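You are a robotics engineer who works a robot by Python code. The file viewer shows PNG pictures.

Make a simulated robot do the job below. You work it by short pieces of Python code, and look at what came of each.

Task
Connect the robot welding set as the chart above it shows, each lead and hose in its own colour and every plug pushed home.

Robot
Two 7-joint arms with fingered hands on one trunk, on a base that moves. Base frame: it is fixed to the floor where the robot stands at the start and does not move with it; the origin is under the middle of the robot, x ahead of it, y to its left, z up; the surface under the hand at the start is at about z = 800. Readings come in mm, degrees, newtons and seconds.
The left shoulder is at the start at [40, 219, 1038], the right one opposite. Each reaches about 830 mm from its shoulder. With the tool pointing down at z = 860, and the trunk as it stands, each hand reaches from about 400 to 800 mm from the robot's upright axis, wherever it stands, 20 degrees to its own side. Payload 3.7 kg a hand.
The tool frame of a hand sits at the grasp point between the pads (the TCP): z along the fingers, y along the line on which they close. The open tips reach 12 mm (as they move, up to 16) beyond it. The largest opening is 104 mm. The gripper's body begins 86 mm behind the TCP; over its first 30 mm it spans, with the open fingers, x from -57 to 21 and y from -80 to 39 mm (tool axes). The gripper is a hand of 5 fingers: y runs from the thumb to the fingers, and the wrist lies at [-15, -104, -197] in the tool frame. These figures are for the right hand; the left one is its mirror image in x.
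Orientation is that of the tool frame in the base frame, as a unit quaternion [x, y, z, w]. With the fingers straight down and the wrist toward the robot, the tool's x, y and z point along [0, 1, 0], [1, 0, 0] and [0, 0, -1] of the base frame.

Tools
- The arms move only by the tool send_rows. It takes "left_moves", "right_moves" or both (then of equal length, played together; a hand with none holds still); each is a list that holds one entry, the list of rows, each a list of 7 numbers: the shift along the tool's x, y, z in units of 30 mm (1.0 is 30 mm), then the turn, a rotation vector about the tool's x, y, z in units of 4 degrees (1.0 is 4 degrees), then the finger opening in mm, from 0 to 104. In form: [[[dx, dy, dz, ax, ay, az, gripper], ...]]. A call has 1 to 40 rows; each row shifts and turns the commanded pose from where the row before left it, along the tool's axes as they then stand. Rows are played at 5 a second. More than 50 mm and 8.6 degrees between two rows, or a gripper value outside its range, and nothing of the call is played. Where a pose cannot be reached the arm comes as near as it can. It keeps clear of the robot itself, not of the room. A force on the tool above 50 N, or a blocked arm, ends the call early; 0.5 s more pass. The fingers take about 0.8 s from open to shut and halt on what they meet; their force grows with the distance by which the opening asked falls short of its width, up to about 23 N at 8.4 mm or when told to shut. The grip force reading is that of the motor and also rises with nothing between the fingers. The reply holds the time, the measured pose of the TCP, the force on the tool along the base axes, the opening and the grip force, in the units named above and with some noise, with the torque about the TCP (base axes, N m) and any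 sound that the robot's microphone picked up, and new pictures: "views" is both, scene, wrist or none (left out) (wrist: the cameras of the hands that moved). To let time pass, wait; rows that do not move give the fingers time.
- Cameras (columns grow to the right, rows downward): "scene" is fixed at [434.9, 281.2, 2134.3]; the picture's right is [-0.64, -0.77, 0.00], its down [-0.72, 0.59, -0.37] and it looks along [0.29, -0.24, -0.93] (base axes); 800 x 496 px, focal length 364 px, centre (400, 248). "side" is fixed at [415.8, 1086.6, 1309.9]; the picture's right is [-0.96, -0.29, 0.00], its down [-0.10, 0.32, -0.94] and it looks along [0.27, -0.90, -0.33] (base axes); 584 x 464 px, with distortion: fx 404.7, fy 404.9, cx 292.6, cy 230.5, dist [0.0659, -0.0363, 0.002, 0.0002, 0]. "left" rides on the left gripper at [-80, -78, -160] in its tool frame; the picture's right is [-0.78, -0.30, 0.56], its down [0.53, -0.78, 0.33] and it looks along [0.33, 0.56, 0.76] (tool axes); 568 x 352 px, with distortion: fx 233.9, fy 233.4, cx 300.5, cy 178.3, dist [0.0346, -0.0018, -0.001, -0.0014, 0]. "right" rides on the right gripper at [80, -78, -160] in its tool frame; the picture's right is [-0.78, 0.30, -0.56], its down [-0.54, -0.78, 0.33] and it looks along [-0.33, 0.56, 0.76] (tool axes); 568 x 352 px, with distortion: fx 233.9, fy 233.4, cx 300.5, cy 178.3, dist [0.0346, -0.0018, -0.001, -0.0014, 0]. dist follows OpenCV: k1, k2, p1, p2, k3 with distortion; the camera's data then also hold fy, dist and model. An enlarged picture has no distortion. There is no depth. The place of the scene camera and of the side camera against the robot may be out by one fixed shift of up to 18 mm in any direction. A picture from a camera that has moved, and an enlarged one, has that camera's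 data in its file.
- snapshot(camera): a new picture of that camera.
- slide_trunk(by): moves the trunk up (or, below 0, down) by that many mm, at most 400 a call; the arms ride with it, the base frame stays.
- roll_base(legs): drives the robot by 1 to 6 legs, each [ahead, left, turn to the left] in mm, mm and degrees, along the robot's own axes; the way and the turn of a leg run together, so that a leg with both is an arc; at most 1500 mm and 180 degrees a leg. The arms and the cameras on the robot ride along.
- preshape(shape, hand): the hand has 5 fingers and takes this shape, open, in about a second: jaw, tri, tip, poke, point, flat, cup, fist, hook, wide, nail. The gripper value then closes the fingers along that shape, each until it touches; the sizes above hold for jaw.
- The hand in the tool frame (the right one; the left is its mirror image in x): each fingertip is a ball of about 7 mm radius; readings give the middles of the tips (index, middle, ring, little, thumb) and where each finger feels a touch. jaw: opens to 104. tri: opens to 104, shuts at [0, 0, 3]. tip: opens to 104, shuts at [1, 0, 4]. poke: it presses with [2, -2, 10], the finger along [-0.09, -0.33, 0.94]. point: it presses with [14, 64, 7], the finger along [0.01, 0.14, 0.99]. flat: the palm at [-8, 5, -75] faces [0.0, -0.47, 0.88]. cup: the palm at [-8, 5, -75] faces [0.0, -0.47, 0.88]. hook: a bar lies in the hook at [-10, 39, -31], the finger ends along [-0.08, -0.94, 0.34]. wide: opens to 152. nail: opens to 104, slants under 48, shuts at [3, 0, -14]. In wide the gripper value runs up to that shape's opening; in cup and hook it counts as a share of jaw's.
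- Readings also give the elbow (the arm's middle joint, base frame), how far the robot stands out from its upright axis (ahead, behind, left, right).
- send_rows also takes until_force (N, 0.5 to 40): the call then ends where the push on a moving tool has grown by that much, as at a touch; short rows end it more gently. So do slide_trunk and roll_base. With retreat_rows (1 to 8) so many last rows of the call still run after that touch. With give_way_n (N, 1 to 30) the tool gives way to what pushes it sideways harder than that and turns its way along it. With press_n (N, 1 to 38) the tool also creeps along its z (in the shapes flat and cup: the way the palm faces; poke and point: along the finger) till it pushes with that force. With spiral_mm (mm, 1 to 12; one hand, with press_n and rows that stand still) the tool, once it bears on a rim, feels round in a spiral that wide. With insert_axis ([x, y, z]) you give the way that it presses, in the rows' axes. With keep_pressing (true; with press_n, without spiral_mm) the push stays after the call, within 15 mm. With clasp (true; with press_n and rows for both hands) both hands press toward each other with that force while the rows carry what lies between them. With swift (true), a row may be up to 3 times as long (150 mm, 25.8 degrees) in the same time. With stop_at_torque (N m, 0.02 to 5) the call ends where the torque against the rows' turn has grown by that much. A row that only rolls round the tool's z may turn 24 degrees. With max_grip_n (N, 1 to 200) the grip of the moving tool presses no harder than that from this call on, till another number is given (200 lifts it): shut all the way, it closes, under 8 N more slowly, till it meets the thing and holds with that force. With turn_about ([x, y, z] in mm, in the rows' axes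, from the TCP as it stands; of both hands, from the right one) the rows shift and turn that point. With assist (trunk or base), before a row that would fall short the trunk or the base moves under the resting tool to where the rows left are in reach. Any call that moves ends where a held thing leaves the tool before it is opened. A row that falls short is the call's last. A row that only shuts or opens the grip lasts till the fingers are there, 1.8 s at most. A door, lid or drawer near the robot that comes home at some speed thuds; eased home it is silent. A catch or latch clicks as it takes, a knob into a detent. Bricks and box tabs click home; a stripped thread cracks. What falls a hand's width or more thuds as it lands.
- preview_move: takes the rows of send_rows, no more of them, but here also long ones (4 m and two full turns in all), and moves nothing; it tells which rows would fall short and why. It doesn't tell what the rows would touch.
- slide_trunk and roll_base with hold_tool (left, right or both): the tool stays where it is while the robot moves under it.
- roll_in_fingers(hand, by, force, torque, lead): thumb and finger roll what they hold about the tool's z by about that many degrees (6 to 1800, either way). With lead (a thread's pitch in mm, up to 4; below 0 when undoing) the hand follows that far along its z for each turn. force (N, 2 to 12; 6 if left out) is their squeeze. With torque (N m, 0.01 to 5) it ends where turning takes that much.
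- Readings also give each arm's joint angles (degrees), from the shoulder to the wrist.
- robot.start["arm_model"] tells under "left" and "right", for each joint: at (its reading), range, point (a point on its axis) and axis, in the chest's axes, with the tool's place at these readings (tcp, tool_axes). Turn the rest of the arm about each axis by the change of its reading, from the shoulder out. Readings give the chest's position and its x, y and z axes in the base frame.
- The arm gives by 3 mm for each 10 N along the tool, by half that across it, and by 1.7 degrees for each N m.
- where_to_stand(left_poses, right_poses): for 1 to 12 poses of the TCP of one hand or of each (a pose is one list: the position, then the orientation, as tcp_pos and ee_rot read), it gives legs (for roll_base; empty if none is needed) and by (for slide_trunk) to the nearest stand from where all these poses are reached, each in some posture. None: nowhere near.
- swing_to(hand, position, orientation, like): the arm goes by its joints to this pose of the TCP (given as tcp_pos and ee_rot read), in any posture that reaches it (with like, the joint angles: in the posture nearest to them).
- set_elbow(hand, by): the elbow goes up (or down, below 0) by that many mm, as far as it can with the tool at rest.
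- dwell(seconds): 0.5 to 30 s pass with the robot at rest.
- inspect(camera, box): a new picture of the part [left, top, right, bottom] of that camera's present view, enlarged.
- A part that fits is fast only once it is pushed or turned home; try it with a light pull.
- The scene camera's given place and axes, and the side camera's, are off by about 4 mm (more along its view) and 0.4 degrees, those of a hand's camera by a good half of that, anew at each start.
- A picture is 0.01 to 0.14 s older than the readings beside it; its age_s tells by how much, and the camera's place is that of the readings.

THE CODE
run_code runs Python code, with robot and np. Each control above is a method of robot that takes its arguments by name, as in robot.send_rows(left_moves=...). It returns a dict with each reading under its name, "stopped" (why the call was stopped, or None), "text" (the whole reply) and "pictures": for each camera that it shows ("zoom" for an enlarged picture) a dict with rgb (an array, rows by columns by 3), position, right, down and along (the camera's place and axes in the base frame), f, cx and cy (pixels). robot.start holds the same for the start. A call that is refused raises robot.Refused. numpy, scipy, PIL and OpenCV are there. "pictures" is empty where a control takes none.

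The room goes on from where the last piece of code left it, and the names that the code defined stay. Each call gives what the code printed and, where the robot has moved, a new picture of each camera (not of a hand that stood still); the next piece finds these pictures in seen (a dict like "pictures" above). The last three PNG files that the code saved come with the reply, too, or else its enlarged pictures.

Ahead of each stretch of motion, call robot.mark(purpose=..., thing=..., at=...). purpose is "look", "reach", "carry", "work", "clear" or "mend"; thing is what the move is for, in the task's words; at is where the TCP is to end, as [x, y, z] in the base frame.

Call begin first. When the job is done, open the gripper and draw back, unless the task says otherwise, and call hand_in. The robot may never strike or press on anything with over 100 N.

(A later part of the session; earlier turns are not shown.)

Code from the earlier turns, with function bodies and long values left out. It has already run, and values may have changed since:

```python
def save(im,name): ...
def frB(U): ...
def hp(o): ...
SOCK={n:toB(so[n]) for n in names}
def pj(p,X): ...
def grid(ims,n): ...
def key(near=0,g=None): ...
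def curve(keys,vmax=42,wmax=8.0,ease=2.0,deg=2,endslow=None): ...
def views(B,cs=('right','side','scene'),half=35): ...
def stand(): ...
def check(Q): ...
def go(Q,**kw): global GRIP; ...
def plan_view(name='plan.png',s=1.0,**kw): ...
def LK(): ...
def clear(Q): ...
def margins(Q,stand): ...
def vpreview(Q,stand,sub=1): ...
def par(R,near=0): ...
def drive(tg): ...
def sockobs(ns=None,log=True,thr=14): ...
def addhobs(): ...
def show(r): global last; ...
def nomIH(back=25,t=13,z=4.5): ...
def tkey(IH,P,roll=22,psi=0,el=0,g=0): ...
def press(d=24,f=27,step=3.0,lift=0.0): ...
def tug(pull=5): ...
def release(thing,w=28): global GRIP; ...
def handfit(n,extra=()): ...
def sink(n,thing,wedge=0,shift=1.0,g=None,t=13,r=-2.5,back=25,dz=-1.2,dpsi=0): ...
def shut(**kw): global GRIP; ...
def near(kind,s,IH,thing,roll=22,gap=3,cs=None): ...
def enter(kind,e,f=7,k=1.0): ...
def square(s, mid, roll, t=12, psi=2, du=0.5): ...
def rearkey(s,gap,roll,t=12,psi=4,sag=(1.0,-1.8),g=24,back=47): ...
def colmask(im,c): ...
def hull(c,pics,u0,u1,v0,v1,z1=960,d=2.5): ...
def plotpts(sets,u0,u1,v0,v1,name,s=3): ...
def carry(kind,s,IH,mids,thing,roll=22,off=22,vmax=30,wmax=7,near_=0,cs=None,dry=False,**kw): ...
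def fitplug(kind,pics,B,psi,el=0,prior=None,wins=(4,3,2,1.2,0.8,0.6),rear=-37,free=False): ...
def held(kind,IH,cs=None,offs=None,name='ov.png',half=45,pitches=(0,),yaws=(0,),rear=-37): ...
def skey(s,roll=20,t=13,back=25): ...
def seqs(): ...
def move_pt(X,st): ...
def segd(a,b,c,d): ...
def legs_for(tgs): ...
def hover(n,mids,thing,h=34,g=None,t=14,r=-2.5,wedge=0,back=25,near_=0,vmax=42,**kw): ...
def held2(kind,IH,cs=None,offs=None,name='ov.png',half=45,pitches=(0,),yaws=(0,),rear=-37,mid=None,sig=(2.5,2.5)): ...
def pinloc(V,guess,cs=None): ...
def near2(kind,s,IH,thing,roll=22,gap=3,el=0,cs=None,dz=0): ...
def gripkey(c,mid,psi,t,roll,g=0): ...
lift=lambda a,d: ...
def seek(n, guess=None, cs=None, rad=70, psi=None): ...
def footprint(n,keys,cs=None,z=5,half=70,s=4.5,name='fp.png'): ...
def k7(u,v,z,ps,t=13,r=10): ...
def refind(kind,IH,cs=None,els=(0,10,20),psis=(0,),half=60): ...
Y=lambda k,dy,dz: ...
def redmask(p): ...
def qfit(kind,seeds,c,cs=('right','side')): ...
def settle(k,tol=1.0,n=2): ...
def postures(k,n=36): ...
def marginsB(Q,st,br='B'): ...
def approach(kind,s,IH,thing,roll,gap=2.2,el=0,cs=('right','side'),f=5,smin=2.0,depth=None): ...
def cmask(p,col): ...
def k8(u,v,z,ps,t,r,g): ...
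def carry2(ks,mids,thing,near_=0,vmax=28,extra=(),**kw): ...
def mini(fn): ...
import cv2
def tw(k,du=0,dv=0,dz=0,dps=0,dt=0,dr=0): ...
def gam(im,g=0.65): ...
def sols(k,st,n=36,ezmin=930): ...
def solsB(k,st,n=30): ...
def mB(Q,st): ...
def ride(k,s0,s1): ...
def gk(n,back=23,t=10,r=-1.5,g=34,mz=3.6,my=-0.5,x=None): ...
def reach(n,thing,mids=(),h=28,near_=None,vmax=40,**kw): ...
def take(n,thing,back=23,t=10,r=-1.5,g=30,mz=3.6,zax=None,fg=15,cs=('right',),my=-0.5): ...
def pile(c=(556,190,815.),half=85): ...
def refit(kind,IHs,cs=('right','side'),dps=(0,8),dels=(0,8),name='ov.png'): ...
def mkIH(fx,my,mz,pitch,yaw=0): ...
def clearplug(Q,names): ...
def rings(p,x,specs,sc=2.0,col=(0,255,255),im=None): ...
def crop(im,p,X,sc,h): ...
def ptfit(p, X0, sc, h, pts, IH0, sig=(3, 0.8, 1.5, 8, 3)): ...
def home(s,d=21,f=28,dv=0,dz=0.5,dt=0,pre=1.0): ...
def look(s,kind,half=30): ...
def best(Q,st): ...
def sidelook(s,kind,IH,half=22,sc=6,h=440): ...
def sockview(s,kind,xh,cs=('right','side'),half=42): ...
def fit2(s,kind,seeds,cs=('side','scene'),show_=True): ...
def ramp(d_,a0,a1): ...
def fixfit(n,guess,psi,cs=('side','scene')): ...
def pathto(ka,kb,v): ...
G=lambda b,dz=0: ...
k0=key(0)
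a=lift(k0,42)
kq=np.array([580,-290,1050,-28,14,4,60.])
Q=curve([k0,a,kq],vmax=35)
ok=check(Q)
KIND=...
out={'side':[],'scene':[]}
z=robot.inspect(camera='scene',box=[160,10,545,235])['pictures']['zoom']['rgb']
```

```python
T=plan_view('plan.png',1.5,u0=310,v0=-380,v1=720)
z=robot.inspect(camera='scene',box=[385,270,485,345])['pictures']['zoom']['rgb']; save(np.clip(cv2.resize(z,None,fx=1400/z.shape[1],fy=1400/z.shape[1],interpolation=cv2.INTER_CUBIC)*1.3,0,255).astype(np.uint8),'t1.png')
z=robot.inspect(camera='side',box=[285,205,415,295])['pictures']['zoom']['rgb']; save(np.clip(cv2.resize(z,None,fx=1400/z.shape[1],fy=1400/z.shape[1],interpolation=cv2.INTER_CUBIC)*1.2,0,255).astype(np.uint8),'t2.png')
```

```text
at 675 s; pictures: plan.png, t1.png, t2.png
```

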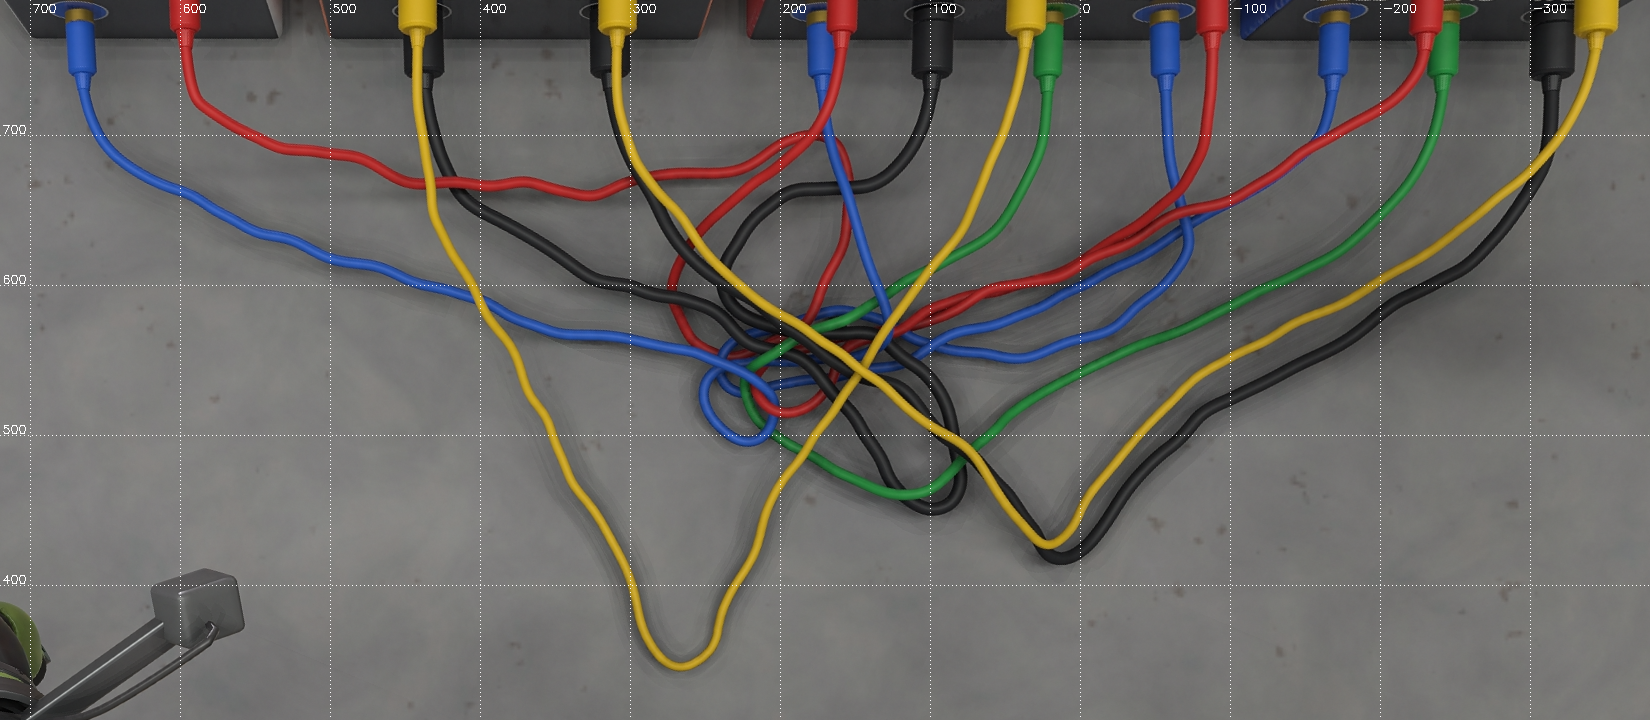

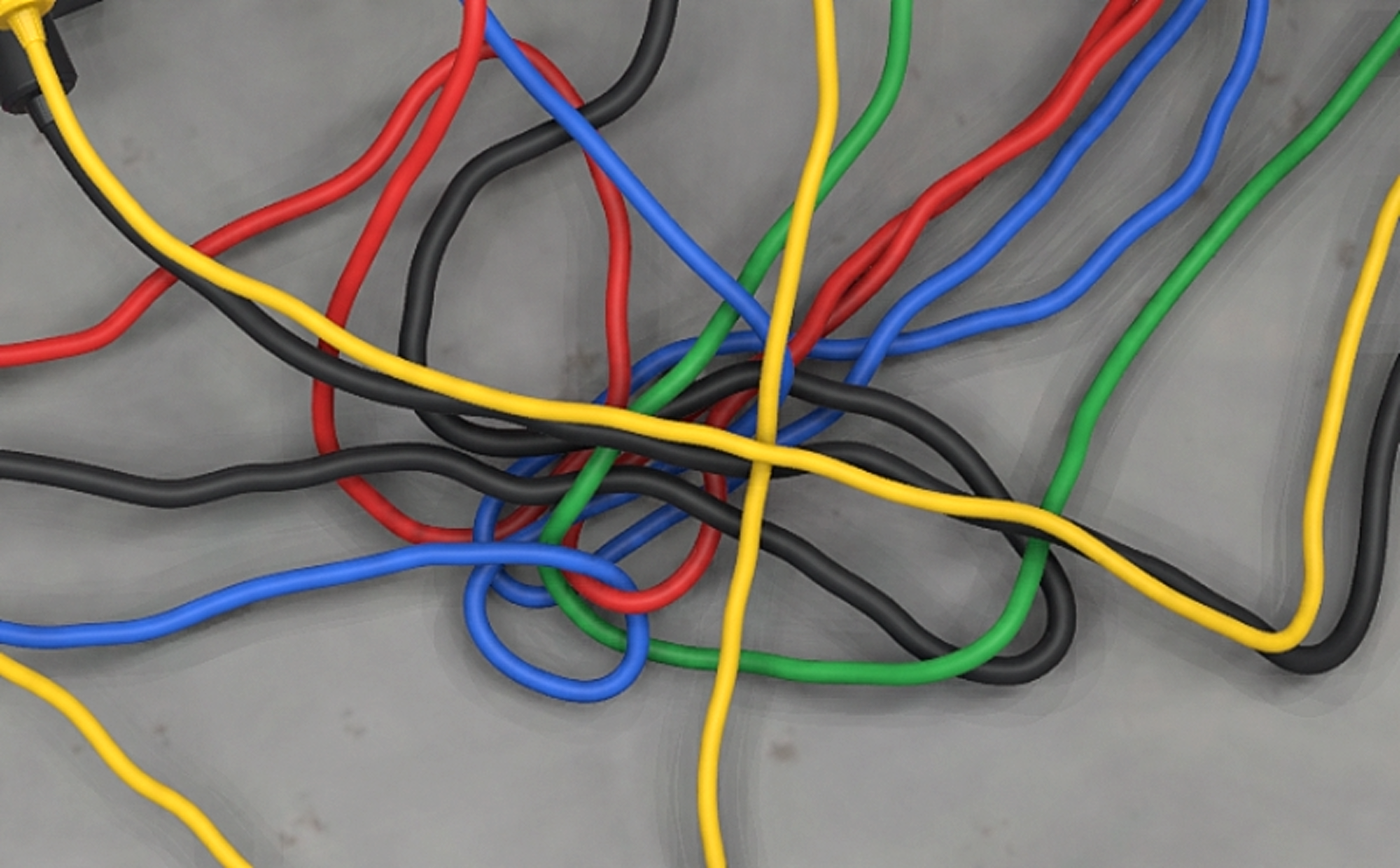

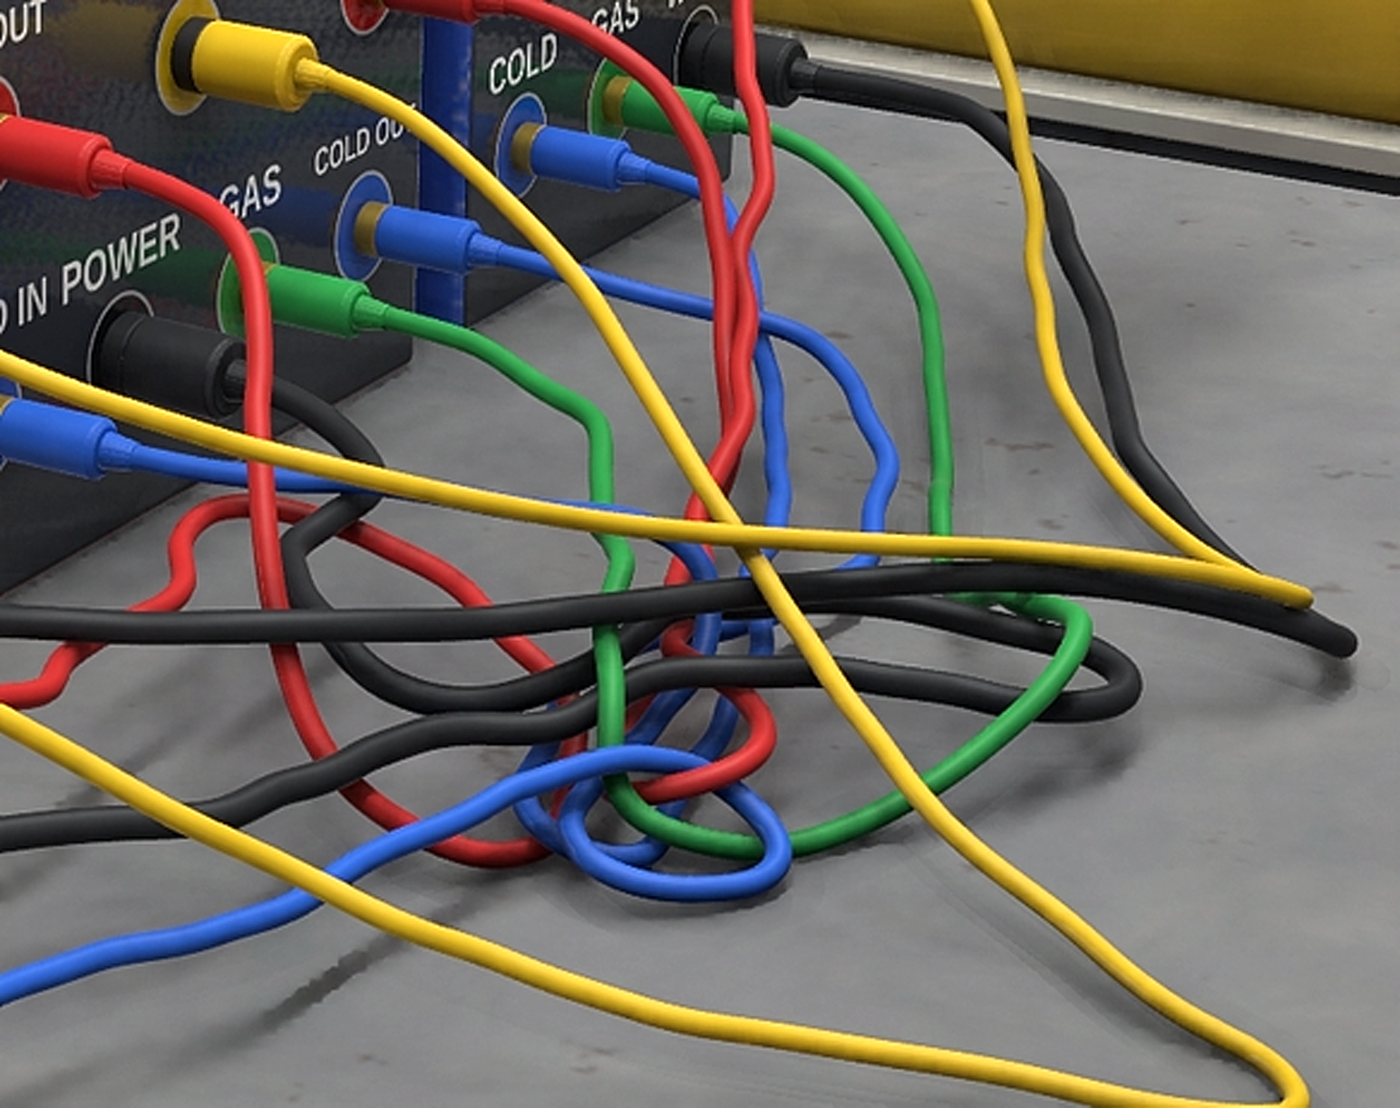

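```python
def zz(cam,box,name,g=1.3):
    z=robot.inspect(camera=cam,box=box)['pictures']['zoom']['rgb']; save(np.clip(cv2.resize(z,None,fx=1200/z.shape[1],fy=1200/z.shape[1],interpolation=cv2.INTER_CUBIC)*g,0,255).astype(np.uint8),name)
zz('side',[320,248,372,292],'t2.png'); zz('scene',[408,290,452,324],'t1.png',1.5)
p=robot.snapshot(camera='left')['pictures']['left']; print(pj(p,frB([550,200,810])[None]))
```

```text
[[802.  231.5]]
at 675 s; pictures: t2.png, t1.png
```

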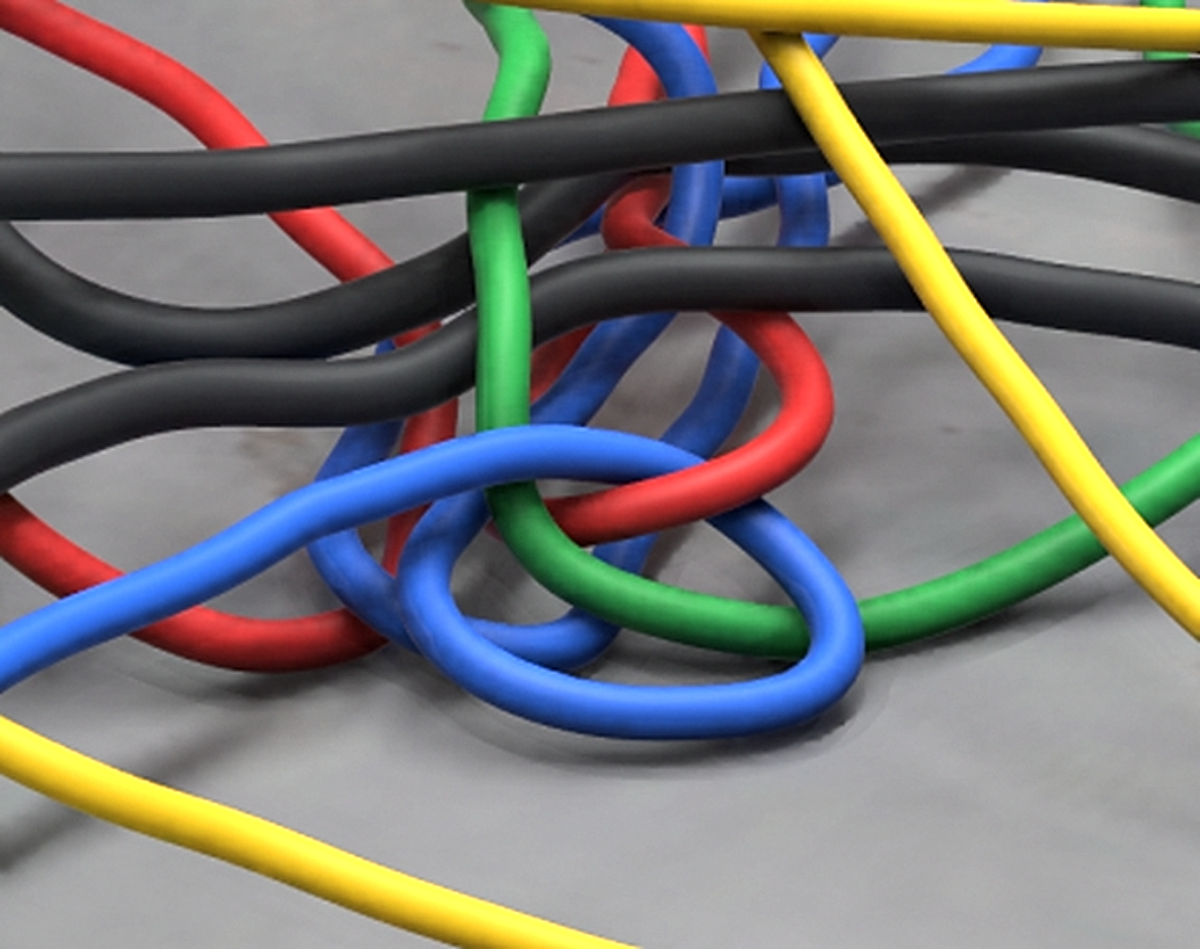

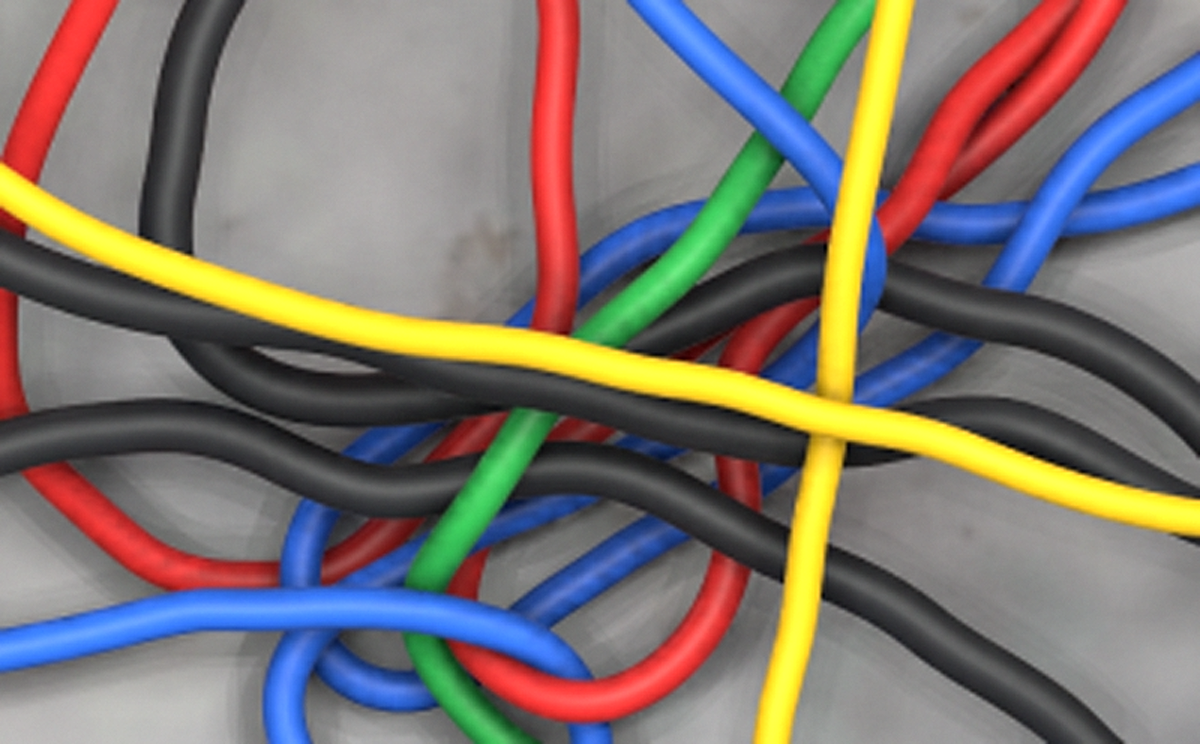

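Request:
hand_in()

```text
Handed in.
```

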